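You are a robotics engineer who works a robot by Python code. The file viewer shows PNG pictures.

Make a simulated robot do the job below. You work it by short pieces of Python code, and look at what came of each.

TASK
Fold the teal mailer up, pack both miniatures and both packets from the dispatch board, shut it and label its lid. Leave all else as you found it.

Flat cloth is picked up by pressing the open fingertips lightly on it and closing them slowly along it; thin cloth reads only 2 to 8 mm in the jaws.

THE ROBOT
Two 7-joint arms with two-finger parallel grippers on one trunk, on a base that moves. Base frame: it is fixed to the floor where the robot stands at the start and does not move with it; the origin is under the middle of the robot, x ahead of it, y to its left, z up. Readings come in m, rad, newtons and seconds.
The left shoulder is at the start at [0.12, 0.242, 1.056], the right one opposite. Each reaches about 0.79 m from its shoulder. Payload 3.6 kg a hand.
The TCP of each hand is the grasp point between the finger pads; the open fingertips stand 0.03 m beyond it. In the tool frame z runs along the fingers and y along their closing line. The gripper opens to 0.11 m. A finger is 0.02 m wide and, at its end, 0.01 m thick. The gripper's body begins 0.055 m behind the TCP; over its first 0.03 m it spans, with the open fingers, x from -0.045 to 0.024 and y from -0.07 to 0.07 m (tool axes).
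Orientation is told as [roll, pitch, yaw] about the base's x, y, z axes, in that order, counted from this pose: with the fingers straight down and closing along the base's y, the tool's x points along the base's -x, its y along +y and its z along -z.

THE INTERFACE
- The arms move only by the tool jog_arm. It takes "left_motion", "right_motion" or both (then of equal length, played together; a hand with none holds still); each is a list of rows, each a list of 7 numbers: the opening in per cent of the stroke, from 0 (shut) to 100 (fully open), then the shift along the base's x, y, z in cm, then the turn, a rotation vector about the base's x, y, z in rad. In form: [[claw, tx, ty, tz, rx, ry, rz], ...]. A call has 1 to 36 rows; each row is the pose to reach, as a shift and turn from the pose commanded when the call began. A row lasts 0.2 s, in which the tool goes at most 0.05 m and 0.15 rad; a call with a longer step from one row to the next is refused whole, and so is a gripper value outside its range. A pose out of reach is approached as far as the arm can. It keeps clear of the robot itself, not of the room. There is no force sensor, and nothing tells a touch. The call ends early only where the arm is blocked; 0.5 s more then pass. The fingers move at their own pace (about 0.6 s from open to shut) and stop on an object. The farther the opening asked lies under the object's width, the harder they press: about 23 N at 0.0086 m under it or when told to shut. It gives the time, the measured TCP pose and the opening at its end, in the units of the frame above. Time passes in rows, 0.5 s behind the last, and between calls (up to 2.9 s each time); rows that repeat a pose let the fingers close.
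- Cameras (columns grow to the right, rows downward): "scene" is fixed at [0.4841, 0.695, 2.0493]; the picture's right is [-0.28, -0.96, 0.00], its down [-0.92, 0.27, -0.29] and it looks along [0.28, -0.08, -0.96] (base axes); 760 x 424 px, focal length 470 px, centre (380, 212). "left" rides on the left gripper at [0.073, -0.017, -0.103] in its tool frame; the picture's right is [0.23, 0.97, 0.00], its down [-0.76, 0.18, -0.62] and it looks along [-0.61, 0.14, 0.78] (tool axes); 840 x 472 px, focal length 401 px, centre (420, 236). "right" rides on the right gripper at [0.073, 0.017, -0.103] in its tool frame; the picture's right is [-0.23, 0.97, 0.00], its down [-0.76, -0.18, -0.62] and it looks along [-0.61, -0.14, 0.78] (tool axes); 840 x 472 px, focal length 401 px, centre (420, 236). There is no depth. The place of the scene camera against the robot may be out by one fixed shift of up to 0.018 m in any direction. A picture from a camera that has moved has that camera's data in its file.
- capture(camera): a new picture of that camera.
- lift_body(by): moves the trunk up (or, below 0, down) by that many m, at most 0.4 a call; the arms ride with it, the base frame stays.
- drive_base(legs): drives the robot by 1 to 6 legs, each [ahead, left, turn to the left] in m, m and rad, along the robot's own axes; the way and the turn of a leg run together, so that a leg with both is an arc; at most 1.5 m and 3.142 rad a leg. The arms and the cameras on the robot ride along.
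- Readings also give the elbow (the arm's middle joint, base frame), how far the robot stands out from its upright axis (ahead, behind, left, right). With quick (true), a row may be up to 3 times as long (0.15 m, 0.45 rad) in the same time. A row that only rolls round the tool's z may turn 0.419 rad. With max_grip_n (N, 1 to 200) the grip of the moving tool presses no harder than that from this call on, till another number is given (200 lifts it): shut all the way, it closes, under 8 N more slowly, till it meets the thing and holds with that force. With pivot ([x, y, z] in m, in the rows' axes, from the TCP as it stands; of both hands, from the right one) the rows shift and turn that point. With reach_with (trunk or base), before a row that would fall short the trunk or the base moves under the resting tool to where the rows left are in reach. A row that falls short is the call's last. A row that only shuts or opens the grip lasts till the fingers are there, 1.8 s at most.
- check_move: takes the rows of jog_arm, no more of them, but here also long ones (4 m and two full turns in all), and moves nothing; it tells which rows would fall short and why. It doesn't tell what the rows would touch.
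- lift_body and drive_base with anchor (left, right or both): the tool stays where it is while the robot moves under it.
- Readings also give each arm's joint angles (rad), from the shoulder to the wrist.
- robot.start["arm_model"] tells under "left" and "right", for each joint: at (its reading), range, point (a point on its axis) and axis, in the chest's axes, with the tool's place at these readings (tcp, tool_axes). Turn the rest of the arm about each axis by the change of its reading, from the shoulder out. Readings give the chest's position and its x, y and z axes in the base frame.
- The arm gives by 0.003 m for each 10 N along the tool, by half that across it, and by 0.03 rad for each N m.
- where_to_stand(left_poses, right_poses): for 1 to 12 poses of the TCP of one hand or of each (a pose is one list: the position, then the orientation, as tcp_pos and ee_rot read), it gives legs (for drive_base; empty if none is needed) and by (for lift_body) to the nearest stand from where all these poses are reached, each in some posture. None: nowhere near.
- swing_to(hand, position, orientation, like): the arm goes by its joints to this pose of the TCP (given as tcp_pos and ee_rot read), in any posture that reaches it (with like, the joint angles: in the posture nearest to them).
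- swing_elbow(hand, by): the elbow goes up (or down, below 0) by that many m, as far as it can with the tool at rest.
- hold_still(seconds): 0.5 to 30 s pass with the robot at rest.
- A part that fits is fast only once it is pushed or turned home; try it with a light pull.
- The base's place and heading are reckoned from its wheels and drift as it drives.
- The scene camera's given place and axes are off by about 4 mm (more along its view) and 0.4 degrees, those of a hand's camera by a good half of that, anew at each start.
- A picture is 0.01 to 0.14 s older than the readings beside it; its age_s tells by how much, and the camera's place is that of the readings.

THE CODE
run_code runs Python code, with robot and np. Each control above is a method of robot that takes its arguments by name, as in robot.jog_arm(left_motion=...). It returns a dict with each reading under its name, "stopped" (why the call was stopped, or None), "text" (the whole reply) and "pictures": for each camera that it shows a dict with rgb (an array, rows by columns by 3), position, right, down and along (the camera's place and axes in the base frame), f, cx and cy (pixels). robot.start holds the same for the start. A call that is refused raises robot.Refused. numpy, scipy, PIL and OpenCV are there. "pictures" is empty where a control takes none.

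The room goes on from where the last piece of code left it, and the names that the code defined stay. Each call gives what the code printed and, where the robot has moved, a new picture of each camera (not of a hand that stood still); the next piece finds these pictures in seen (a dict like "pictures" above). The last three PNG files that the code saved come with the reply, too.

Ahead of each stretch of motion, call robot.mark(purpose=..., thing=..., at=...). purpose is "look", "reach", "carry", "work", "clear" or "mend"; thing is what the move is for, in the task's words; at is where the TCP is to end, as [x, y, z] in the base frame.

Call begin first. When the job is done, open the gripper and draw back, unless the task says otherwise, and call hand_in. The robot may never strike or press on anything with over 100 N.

Request:
begin()

```text
The code runs in /workdir/runs/start0.
time_s: 0.0
left_tcp_pos: [0.3102, 0.4798, 1.0241]
left_ee_rot: [0.001, 0.001, 0.0]
left_opening: 0.1101
left_joint angles: [0.74, 2.539, -0.599, 2.135, 2.777, -1.463, 0.328]
left_elbow: [0.032, 0.4334, 1.2898]
right_tcp_pos: [0.2801, 0.0518, 1.0719]
right_ee_rot: [-0.001, -0.001, -0.001]
right_opening: 0.11
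right_joint angles: [2.442, 0.023, -1.297, 1.92, -1.567, 1.958, -1.789]
right_elbow: [0.3778, -0.2173, 1.2354]
trunk travel left (down, up): [-0.175, 0.588]
robot x, y, heading: [-0.001, 0.0004, 0.003]
stands out: [0.454, 0.27, 0.549, 0.302]
chest position: [0.1017, -0.0004, 1.061]
chest axes: [[0.9595, -0.0001, -0.2817], [0.0, 1.0, -0.0002], [0.2817, 0.0002, 0.9595]]
at 0 s; pictures: scene, right, left
```

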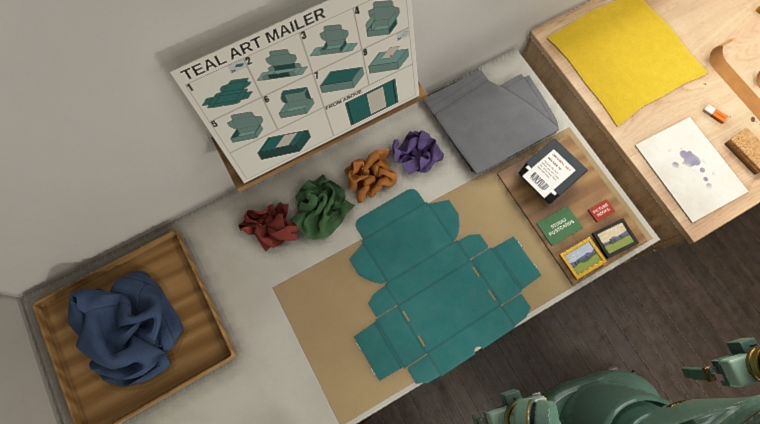

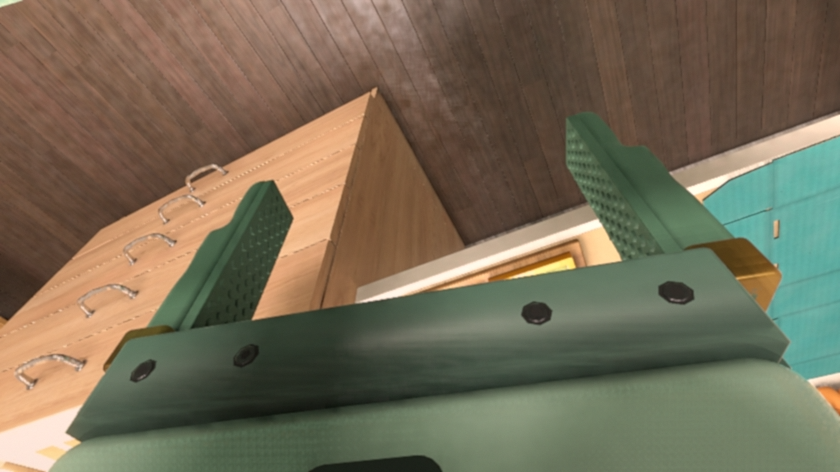

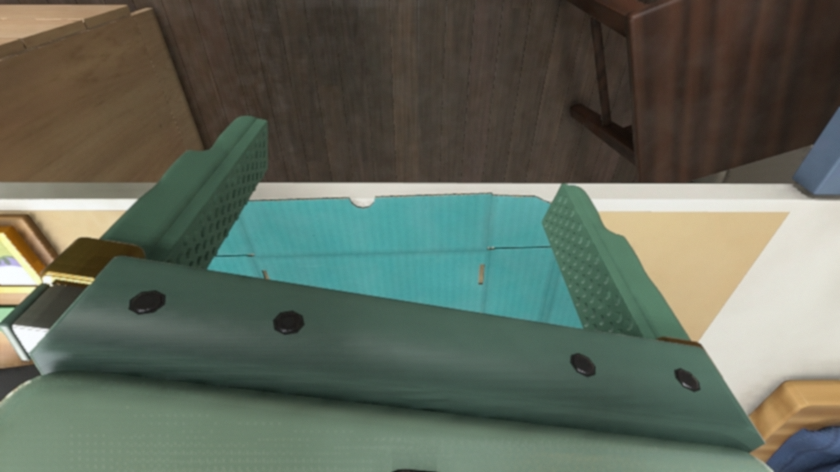

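```python
from PIL import Image
import cv2, os
print(os.getcwd())
print(robot.start.keys())
print({k:v for k,v in robot.start.items() if k not in ('pictures',)})
P=robot.start['pictures']
for k in P: print(k,{a:(b if a!='rgb' else b.shape) for a,b in P[k].items()})
ims=[robot.capture(camera='scene')['pictures']['scene']['rgb'].astype(float) for i in range(8)]
S=np.mean(ims,0).astype(np.uint8)
def crop(im,x0,y0,x1,y1,s,name):
    c=cv2.resize(im[y0:y1,x0:x1],None,fx=s,fy=s,interpolation=cv2.INTER_CUBIC)
    Image.fromarray(c).save(name)
crop(S,160,0,440,200,5,'a.png')
crop(S,330,170,560,400,5,'b.png')
crop(S,480,110,680,310,6,'c.png')
```

```text
/workdir/runs/start0
dict_keys(['stopped', 'text', 'time_s', 'left_tcp_pos', 'left_ee_rot', 'left_opening', 'left_joint angles', 'left_elbow', 'right_tcp_pos', 'right_ee_rot', 'right_opening', 'right_joint angles', 'right_elbow', 'trunk travel left (down, up)', 'robot x, y, heading', 'stands out', 'chest position', 'chest axes', 'pictures', 'arm_model'])
{'stopped': None, 'text': 'time_s: 0.0\nleft_tcp_pos: [0.3102, 0.4798, 1.0241]\nleft_ee_rot: [0.001, 0.001, 0.0]\nleft_opening: 0.1101\nleft_joint angles: [0.74, 2.539, -0.599, 2.135, 2.777, -1.463, 0.328]\nleft_elbow: [0.032, 0.4334, 1.2898]\nright_tcp_pos: [0.2801, 0.0518, 1.0719]\nright_ee_rot: [-0.001, -0.001, -0.001]\nright_opening: 0.11\nright_joint angles: [2.442, 0.023, -1.297, 1.92, -1.567, 1.958, -1.789]\nright_elbow: [0.3778, -0.2173, 1.2354]\ntrunk travel left (down, up): [-0.175, 0.588]\nrobot x, y, heading: [-0.001, 0.0004, 0.003]\nstands out: [0.454, 0.27, 0.549, 0.302]\nchest position: [0.1017, -0.0004, 1.061]\nchest axes: [[0.9595, -0.0001, -0.2817], [0.0, 1.0, -0.0002], [0.2817, 0.0002, 0.9595]]', 'time_s': 0.0, 'left_tcp_pos': [0.3102, 0.4798, 1.0241], 'left_ee_rot':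 [0.001, 0.001, 0.0], 'left_opening': 0.1101, 'left_joint angles': [0.74, 2.539, -0.599, 2.135, 2.777, -1.463, 0.328], 'left_elbow': [0.032, 0.4334, 1.2898], 'right_tcp_pos': [0.2801, 0.0518, 1.0719], 'right_ee_rot': [-0.001, -0.001, -0.001], 'right_opening': 0.11, 'right_joint angles': [2.442, 0.023, -1.297, 1.92, -1.567, 1.958, -1.789], 'right_elbow': [0.3778, -0.2173, 1.2354], 'trunk travel left (down, up)': [-0.175, 0.588], 'robot x, y, heading': [-0.001, 0.0004, 0.003], 'stands out': [0.454, 0.27, 0.549, 0.302], 'chest position': [0.1017, -0.0004, 1.061], 'chest axes': [[0.9595, -0.0001, -0.2817], [0.0, 1.0, -0.0002], [0.2817, 0.0002, 0.9595]], 'arm_model': {'left': {'at': [0.74037, 2.5398, -0.59812, 2.13506, 2.77682, -1.46259, 0.32795], 'range': [[-1.15192, 2.96706], [-0.40143, 2.56563], [-2.56563, 2.56563], [0.03491, 2.51327], [-2.86234, 2.86234], [-2.86234, 2.86234], [-3.00197, 3.00197]], 'point': [[0.0194, 0.1735, 0.0002], [0.0194, 0.2415, 0.0002], [-0.0327, 0.2945, 0.0571], [-0.1301, 0.4316, 0.1994], [-0.0393, 0.461, 0.2146], [0.1555, 0.4786, 0.2043], [0.171, 0.4786, 0.1515]], 'axis': [[0.0001, -1.0, -0.0002], [0.7379, -0.0001, 0.6749], [0.5564, -0.566, -0.6084], [-0.0997, 0.6814, -0.7251], [-0.9946, -0.0895, 0.0527], [-0.4078, -0.8203, 0.4009], [-0.282, -0.0007, 0.9594]], 'slides': [False, False, False, False, False, False, False], 'tcp': [0.2091, 0.4787, 0.022], 'tool_axes': [[-0.9594, -0.0008, -0.282], [-0.001, 1.0, 0.0004], [0.282, 0.0007, -0.9594]]}, 'right': {'at': [2.44119, 0.02199, -1.29661, 1.92056, -1.56696, 1.95896, -1.78844], 'range': [[-1.15192, 2.96706], [-0.40143, 2.56563], [-2.56563, 2.56563], [0.03491, 2.51327], [-2.86234, 2.86234], [-2.86234, 2.86234], [-3.00197, 3.00197]], 'point': [[0.0194, -0.1739, 0.0001], [0.0194, -0.2419, 0.0001], [0.0797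, -0.244, 0.0717], [0.2147, -0.2208, 0.2442], [0.1933, -0.1277, 0.2595], [0.1145, 0.0508, 0.2433], [0.13, 0.0508, 0.1905]], 'axis': [[0.0001, -1.0, -0.0002], [0.7649, 0.0002, -0.6442], [0.644, -0.022, 0.7647], [-0.7401, -0.2709, 0.6155], [-0.4026, 0.9116, -0.0828], [-0.6703, 0.1875, -0.718], [0.2817, 0.0004, -0.9595]], 'slides': [False, False, False, False, False, False, False], 'tcp': [0.168, 0.0509, 0.061], 'tool_axes': [[-0.9595, 0.0004, -0.2817], [0.0003, 1.0, 0.0004], [0.2817, 0.0004, -0.9595]]}}}
scene {'position': array([0.4841, 0.695 , 2.0493]), 'right': array([-0.28, -0.96,  0.  ]), 'down': array([-0.9181,  0.2678, -0.292 ]), 'along': array([ 0.2803, -0.0818, -0.9564]), 'f': 469.8, 'cx': 380.0, 'cy': 212.0, 'age_s': 0.082, 'rgb': (424, 760, 3)}
right {'position': array([0.2076, 0.0665, 1.1753]), 'right': array([ 0.2285,  0.9736, -0.0011]), 'down': array([ 0.7621, -0.1782,  0.6223]), 'along': array([ 0.6058, -0.143 , -0.7828]), 'f': 400.6, 'cx': 420.0, 'cy': 236.0, 'age_s': 0.051, 'rgb': (472, 840, 3)}
left {'position': array([0.2356, 0.462 , 1.1262]), 'right': array([-0.2276,  0.9738,  0.0019]), 'down': array([0.7621, 0.177 , 0.6228]), 'along': array([ 0.6062,  0.1432, -0.7823]), 'f': 400.6, 'cx': 420.0, 'cy': 236.0, 'age_s': 0.053, 'rgb': (472, 840, 3)}
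at 0 s; pictures: a.png, b.png, c.png
```

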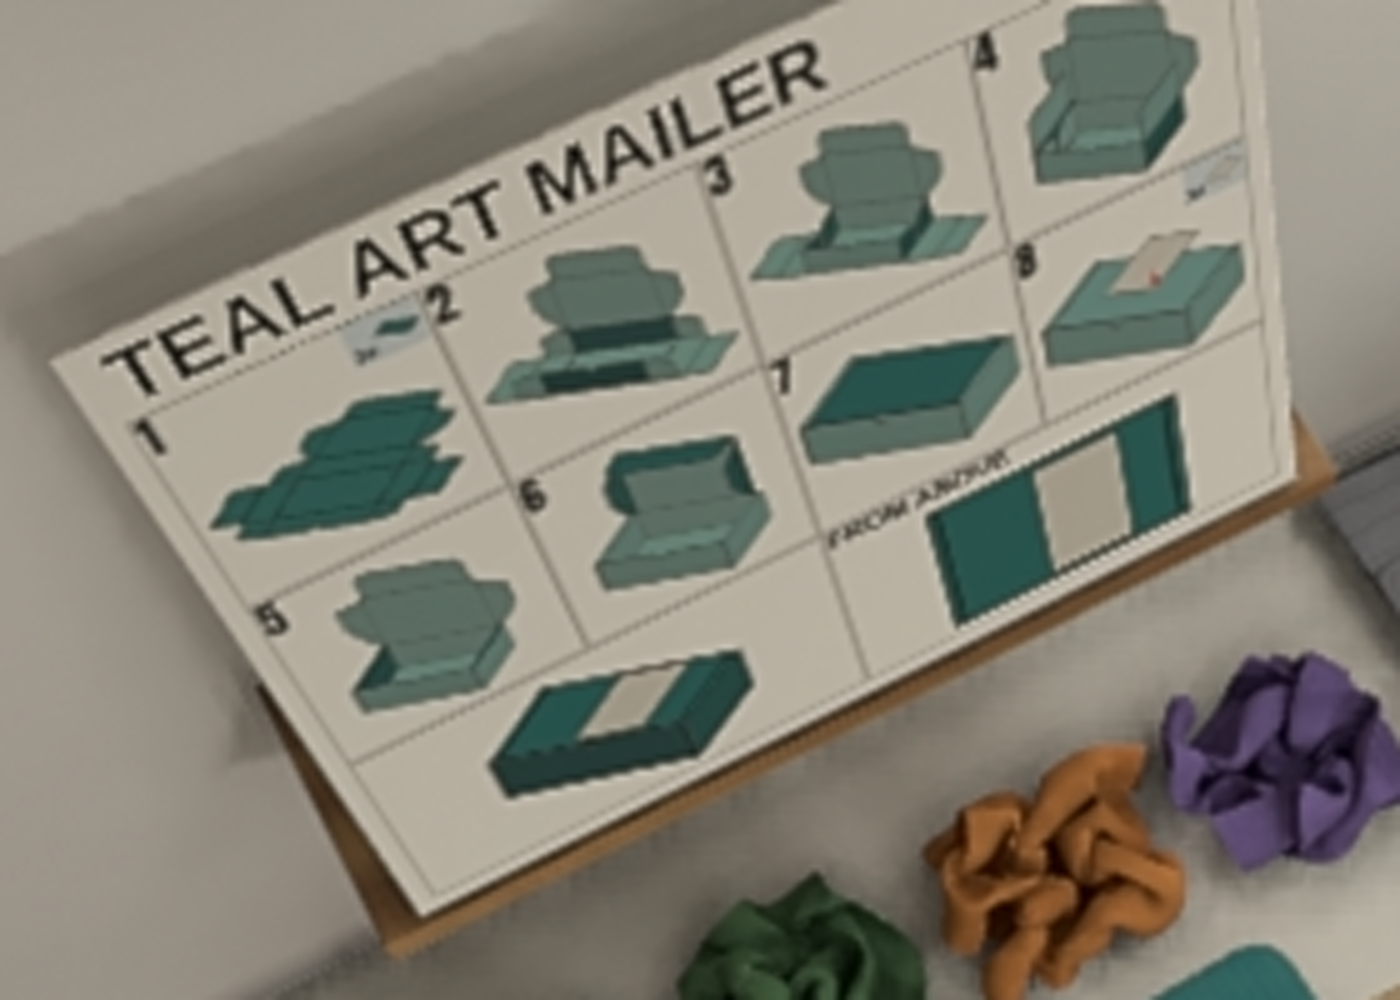

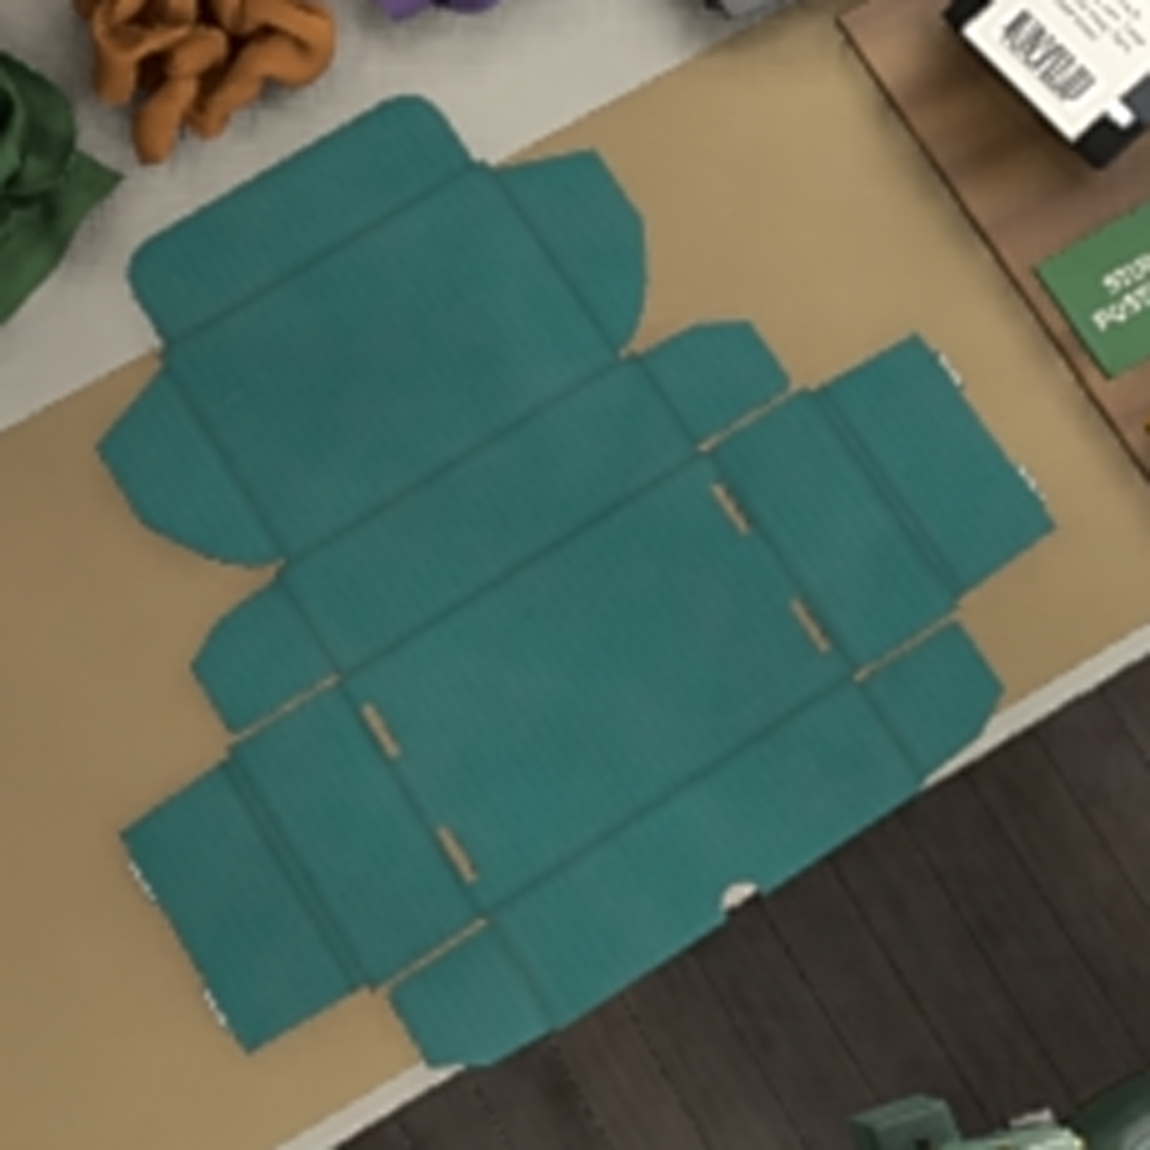

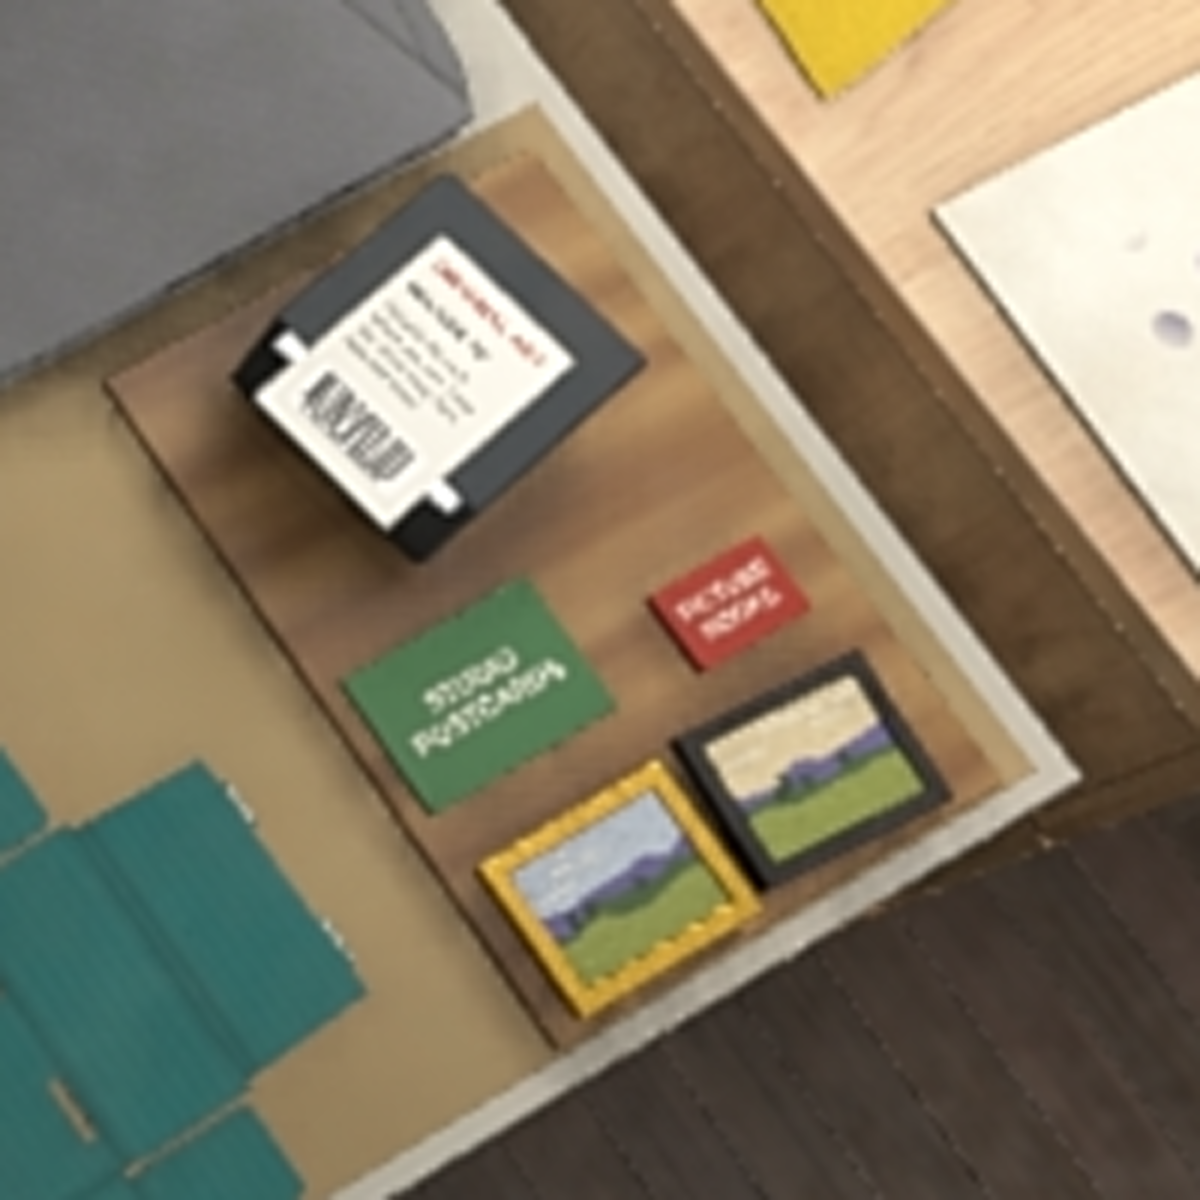

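```python
ims=[robot.capture(camera='scene')['pictures']['scene']['rgb'].astype(float) for i in range(8)]
S=np.mean(ims,0).astype(np.uint8)
src=np.float32([[170.5,71.5],[409,-12],[419,95],[244,182.5]])
# top right off picture; estimate
W,H=1600,1200
M=cv2.getPerspectiveTransform(np.float32([[170.5,71.5],[411,-25],[419,95],[244,182.5]]),np.float32([[0,0],[W,0],[W,H],[0,H]]))
Image.fromarray(cv2.warpPerspective(S,M,(W,H),flags=cv2.INTER_LANCZOS4)).save('a.png')
L=np.mean([robot.capture(camera='left')['pictures']['left']['rgb'].astype(float) for i in range(4)],0).astype(np.uint8)
R=np.mean([robot.capture(camera='right')['pictures']['right']['rgb'].astype(float) for i in range(4)],0).astype(np.uint8)
crop(L,190,160,600,340,4,'b.png')
crop(R,640,100,840,400,4,'c.png')
```

```text
at 0 s; pictures: a.png, b.png, c.png
```

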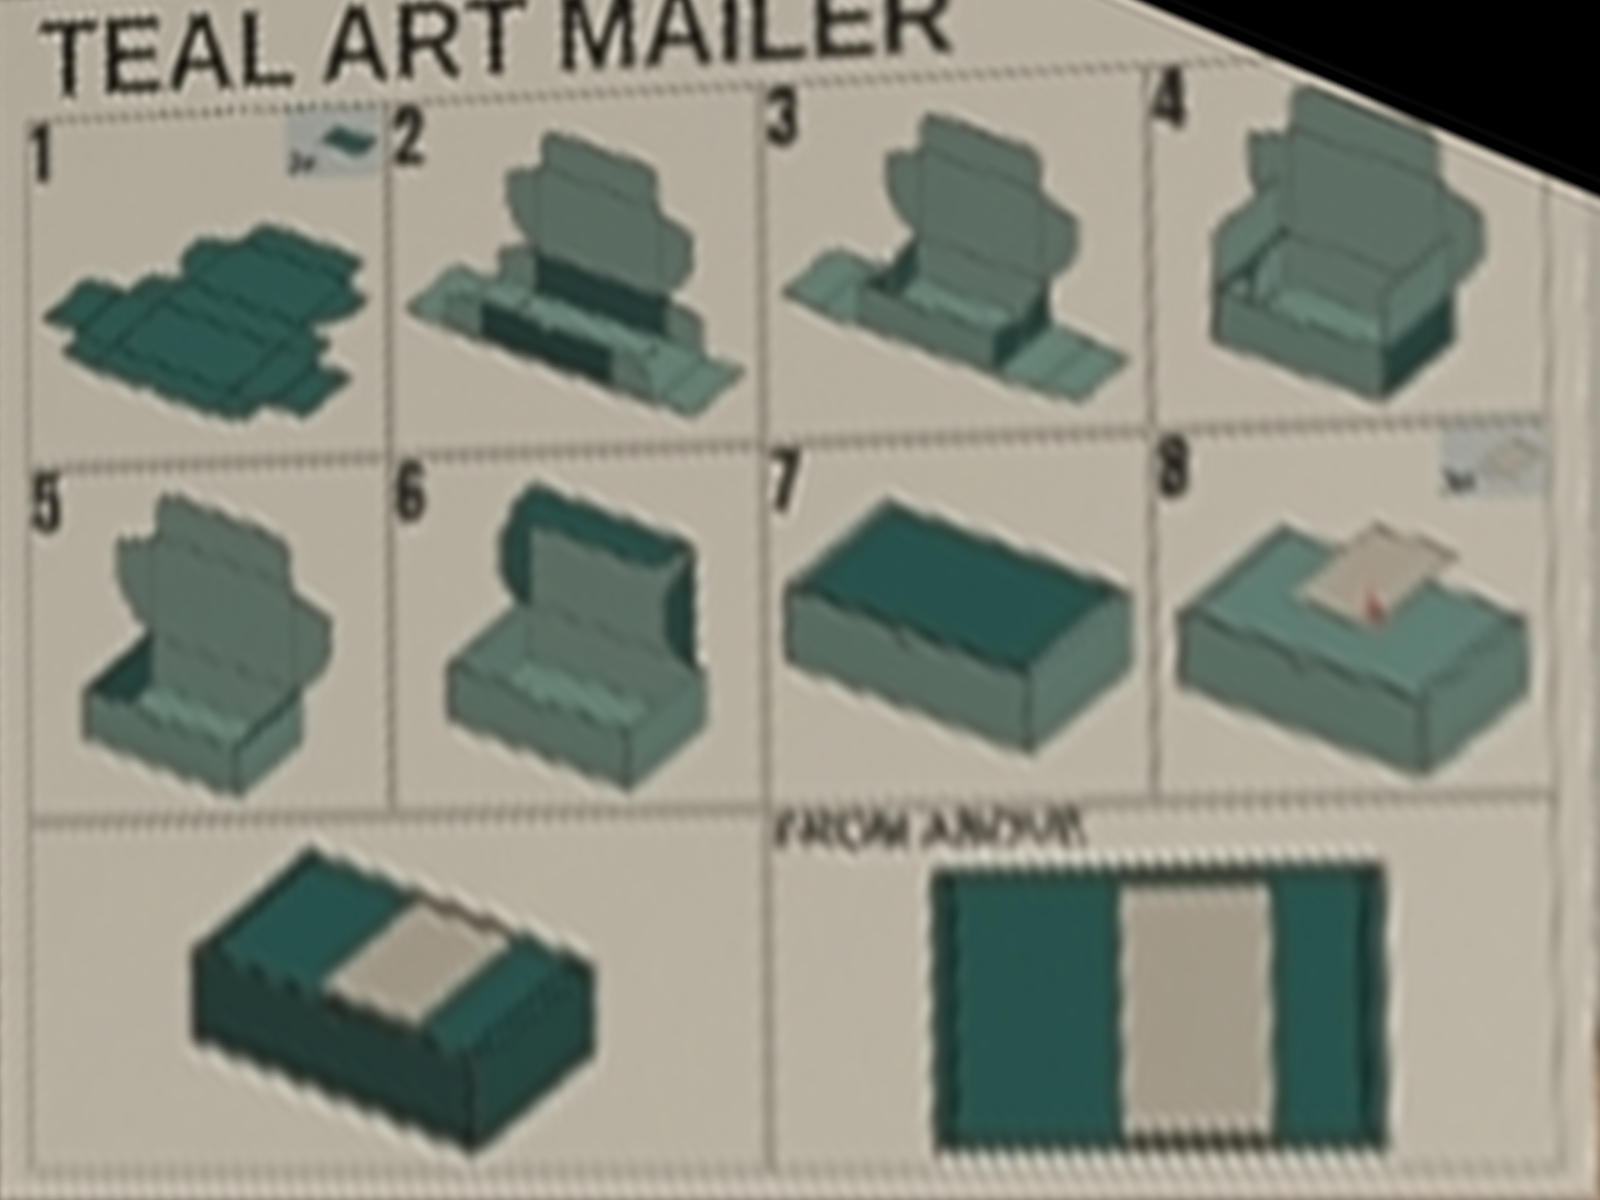

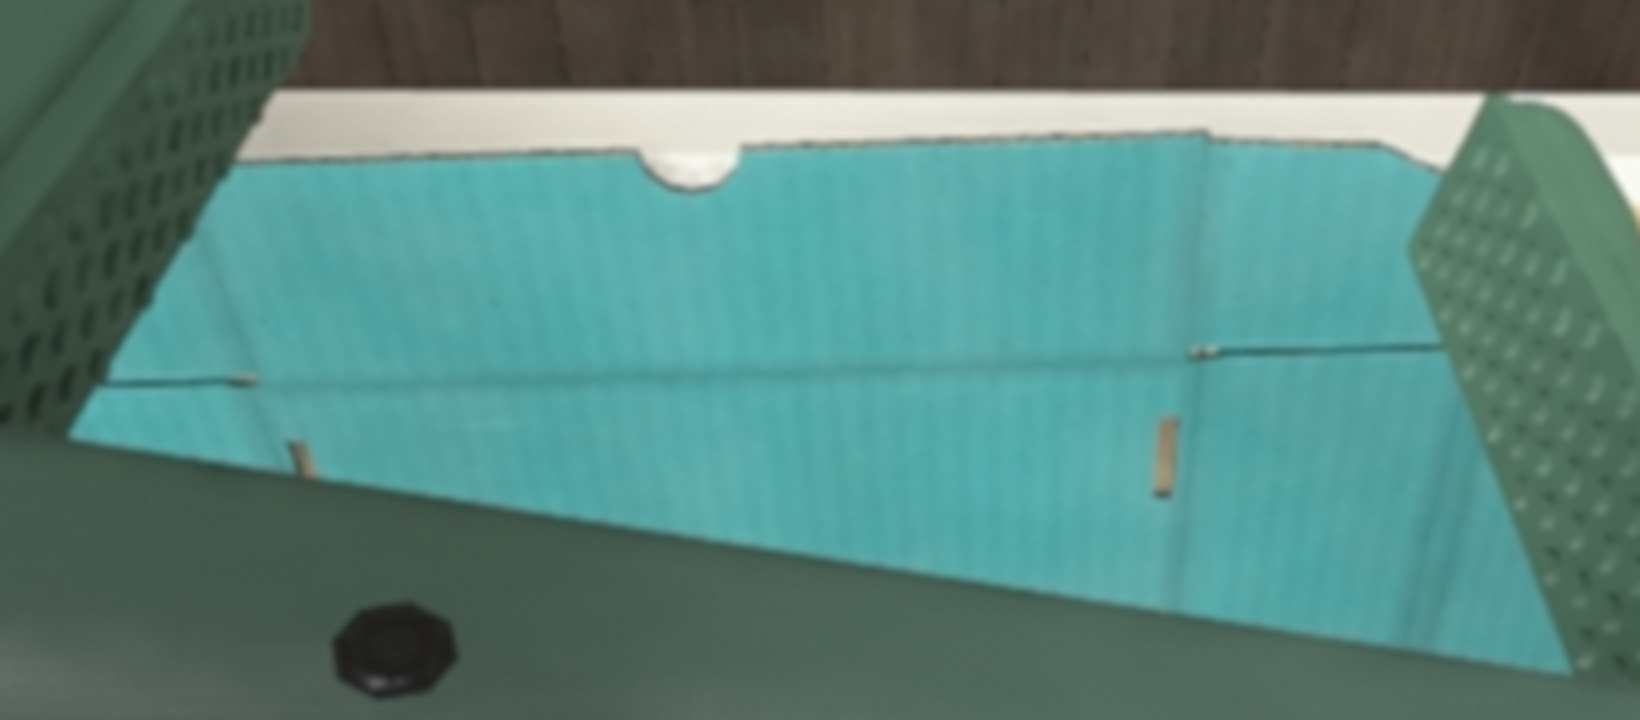

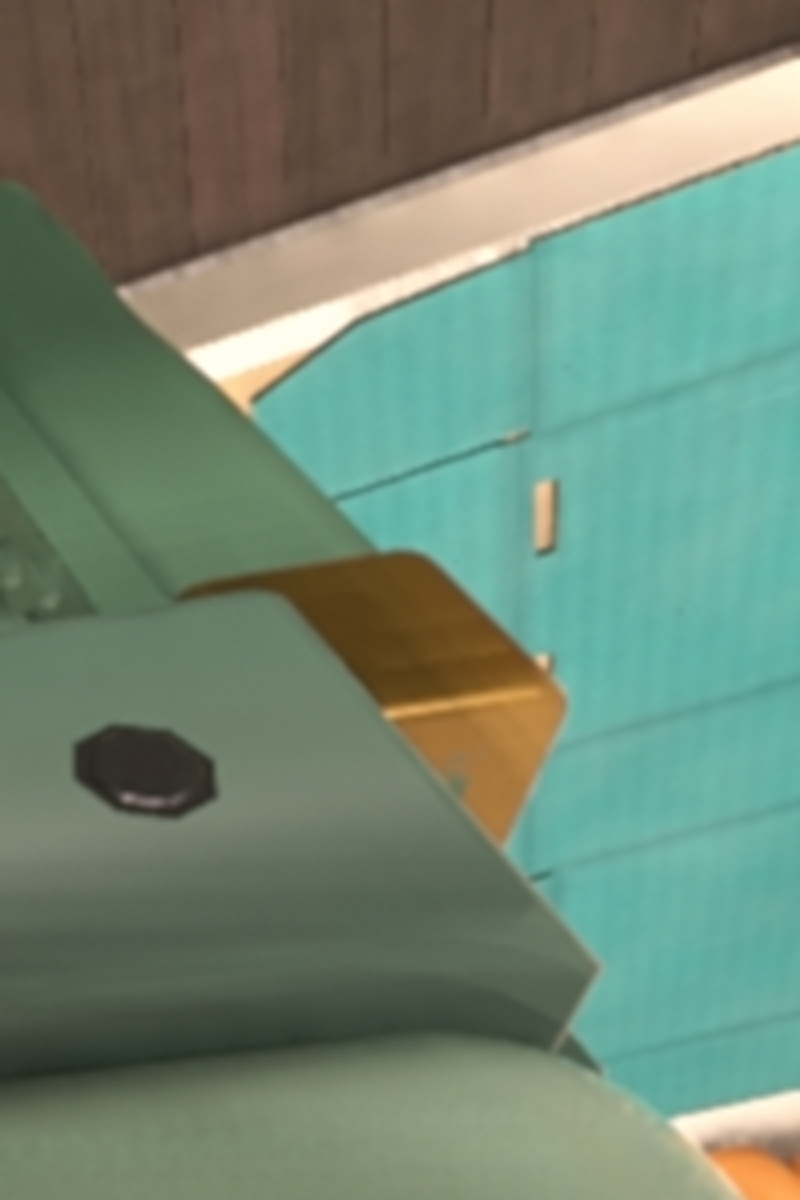

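```python
P=robot.start['pictures']
def ray(c,u,v):
    d=np.array(c['along'])+np.array(c['right'])*(u-c['cx'])/c['f']+np.array(c['down'])*(v-c['cy'])/c['f']
    return np.array(c['position'],float),d/np.linalg.norm(d)
def tri(*obs):
    A=np.zeros((3,3));b=np.zeros(3);rs=[]
    for c,u,v in obs:
        o,d=ray(c,u,v);M=np.eye(3)-np.outer(d,d);A+=M;b+=M@o;rs.append((o,M))
    p=np.linalg.solve(A,b)
    return p.round(4),[round(float(np.linalg.norm(M@(p-o))),4) for o,M in rs]
def onz(c,u,v,z):
    o,d=ray(c,u,v);return o+d*(z-o[2])/d[2]
def proj(c,p):
    q=np.array(p,float)-np.array(c['position']);z=q@np.array(c['along'])
    return np.array([c['cx']+c['f']*(q@np.array(c['right']))/z,c['cy']+c['f']*(q@np.array(c['down']))/z])
sc,lc,rc=P['scene'],P['left'],P['right']
print(tri((lc,264.25,270.75),(rc,776.5,220.25)))
print(tri((lc,264.25,270.75),(sc,495.4,300.4)))
print(tri((rc,776.5,220.25),(sc,495.4,300.4)))
print(tri((lc,482.25,264.5),(sc,424.2,346)))
print(tri((rc,772.5,160),(sc,515,326.4)))
print(tri((lc,492,192.75),(sc,441,376.2)))
print(tri((lc,190+243/4,160+381/4),(rc,640+515/4,100+437/4)))
```

```text
(array([0.537 , 0.3745, 0.8355]), [0.0013, 0.0013])
(array([0.5303, 0.3766, 0.8438]), [0.0001, 0.0001])
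(array([0.5321, 0.3733, 0.8367]), [0.002, 0.002])
(array([0.4759, 0.5821, 0.8414]), [0.0019, 0.0019])
(array([0.4567, 0.3489, 0.835 ]), [0.0008, 0.0008])
(array([0.3973, 0.5644, 0.8398]), [0.002, 0.002])
(array([0.5192, 0.362 , 0.8357]), [0.001, 0.001])
at 0 s; pictures: none, as the robot has not moved
```

```python
def ortho(c,im,z,x0,x1,y0,y1,res=0.001,name=None,grid=0.05):
    # up = +x, left = +y
    xs=np.arange(x1,x0,-res); ys=np.arange(y1,y0,-res)
    X,Y=np.meshgrid(xs,ys,indexing='ij')
    Q=np.stack([X,Y,np.full_like(X,z)],-1)-np.array(c['position'])
    Z=Q@np.array(c['along'])
    U=c['cx']+c['f']*(Q@np.array(c['right']))/Z-0.5; V=c['cy']+c['f']*(Q@np.array(c['down']))/Z-0.5
    U[Z<=0]=-10
    o=cv2.remap(im,U.astype(np.float32),V.astype(np.float32),cv2.INTER_CUBIC)
    o=np.ascontiguousarray(o)
    if grid:
        for x in np.arange(np.ceil(x0/grid)*grid,x1,grid):
            r=int(round((x1-x)/res)); o[r:r+1,::4]=255; cv2.putText(o,'%.2f'%x,(0,r),0,0.45,(255,0,0),1)
        for y in np.arange(np.ceil(y0/grid)*grid,y1,grid):
            r=int(round((y1-y)/res)); o[::4,r:r+1]=255; cv2.putText(o,'%.2f'%y,(r,12),0,0.45,(255,0,0),1)
    if name: Image.fromarray(o).save(name)
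    return o
ortho(sc,S,0.838,0.25,1.35,-0.3,1.3,0.001,'a.png',0.1)
ortho(sc,S,0.838,0.35,0.95,0.15,0.85,0.0005,'b.png',0.05);
```

```text
at 0 s; pictures: a.png, b.png
```

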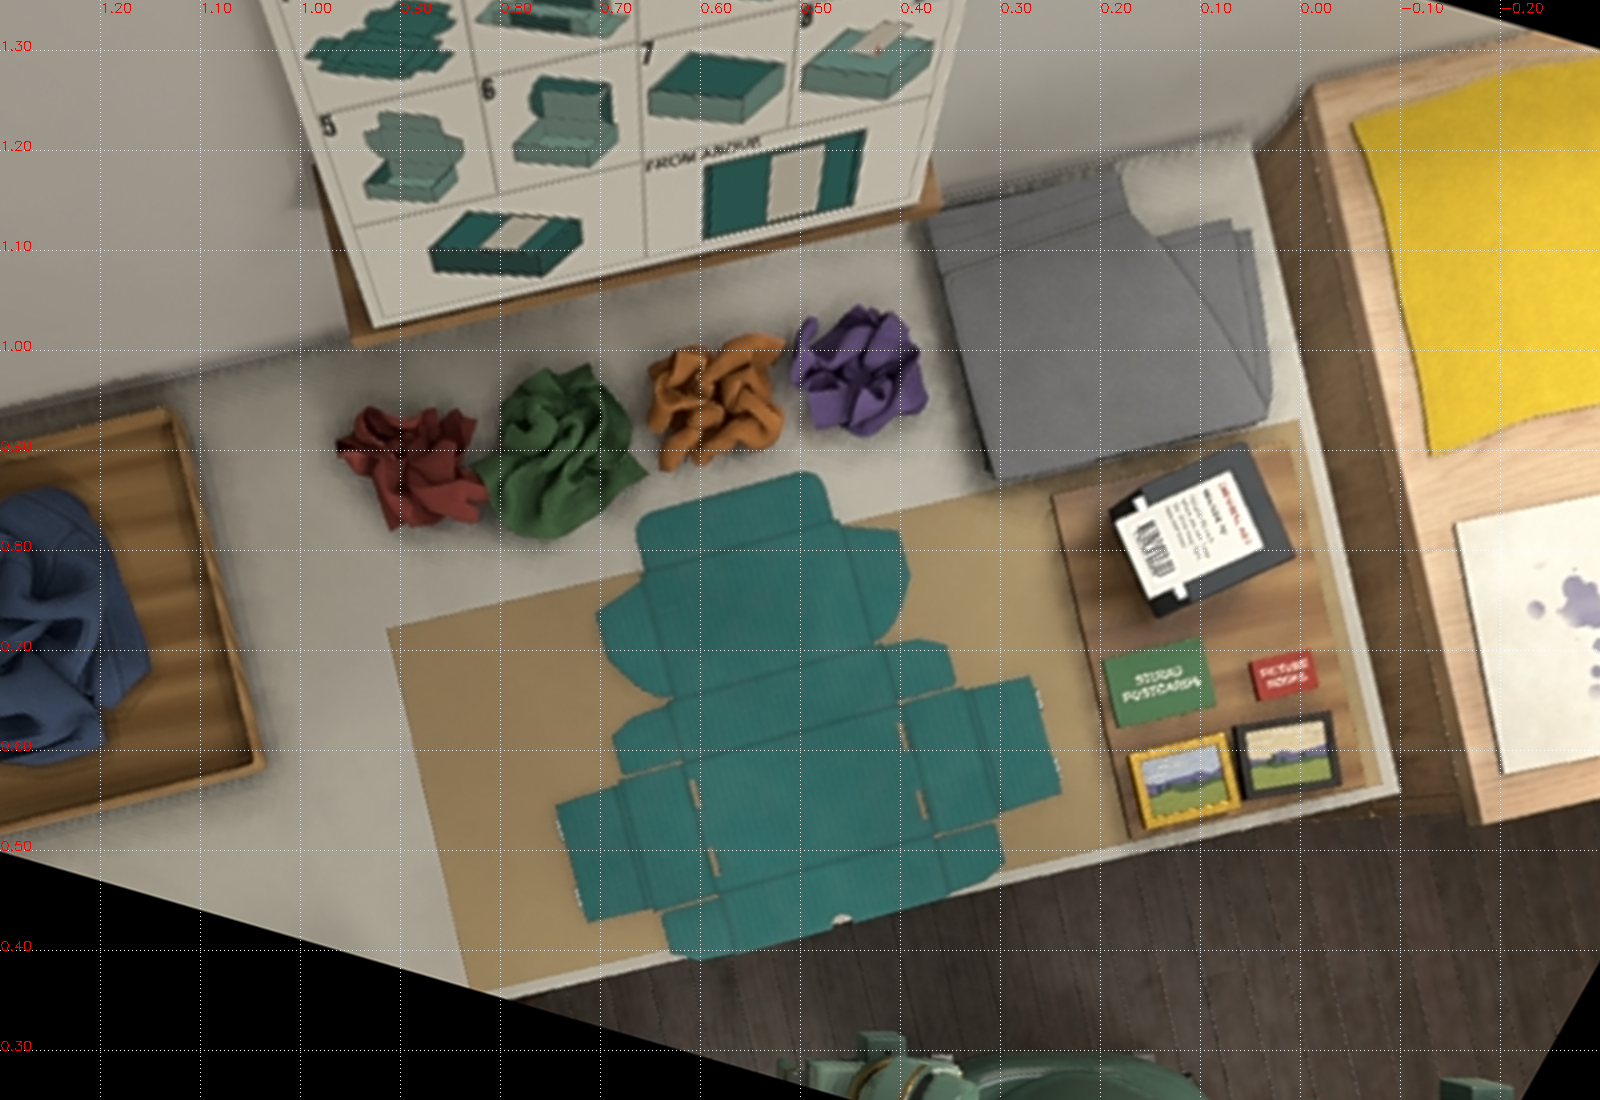

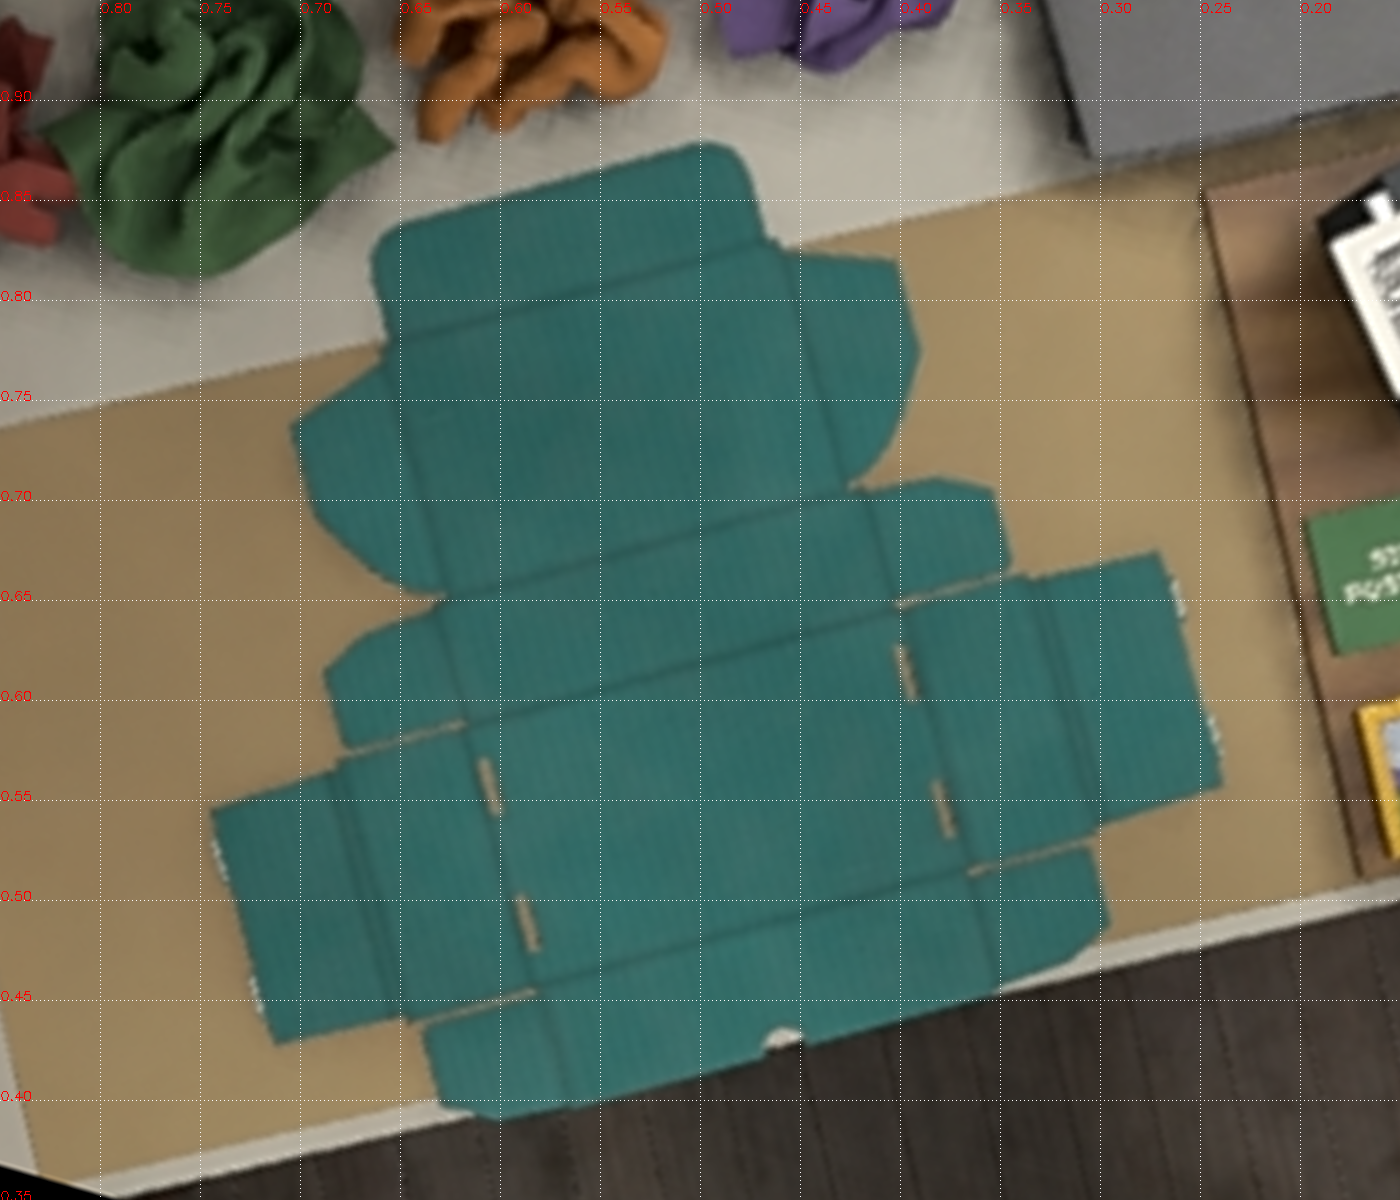

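```python
def orthoB(c,im,z,org,th,u0,u1,v0,v1,res=0.0005,name=None,grid=0.02):
    us=np.arange(u1,u0,-res); vs=np.arange(v1,v0,-res)
    Uu,Vv=np.meshgrid(us,vs,indexing='ij')
    X=org[0]+Uu*np.cos(th)-Vv*np.sin(th); Y=org[1]+Uu*np.sin(th)+Vv*np.cos(th)
    Q=np.stack([X,Y,np.full_like(X,z)],-1)-np.array(c['position'])
    Z=Q@np.array(c['along'])
    U=c['cx']+c['f']*(Q@np.array(c['right']))/Z-0.5; V=c['cy']+c['f']*(Q@np.array(c['down']))/Z-0.5
    U[Z<=0]=-10
    o=np.ascontiguousarray(cv2.remap(im,U.astype(np.float32),V.astype(np.float32),cv2.INTER_CUBIC))
    if grid:
        for x in np.arange(np.ceil(u0/grid)*grid,u1,grid):
            r=int(round((u1-x)/res)); o[r:r+1,::6]=255; cv2.putText(o,'%d'%round(x*1000),(0,r),0,0.4,(255,0,0),1)
        for y in np.arange(np.ceil(v0/grid)*grid,v1,grid):
            r=int(round((v1-y)/res)); o[::6,r:r+1]=255; cv2.putText(o,'%d'%round(y*1000),(r,12),0,0.4,(255,0,0),1)
    if name: Image.fromarray(o).save(name)
    return o
org=np.array([0.551,0.492]); th=np.radians(15.2)
orthoB(sc,S,0.838,org,th,-0.16,0.36,-0.28,0.28,0.0004,'a.png')
orthoB(lc,L,0.838,org,th,-0.16,0.06,-0.28,0.28,0.0004,'b.png')
orthoB(rc,R,0.838,org,th,-0.16,0.36,-0.28,0.1,0.0004,'c.png');
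```

```text
at 0 s; pictures: a.png, b.png, c.png
```

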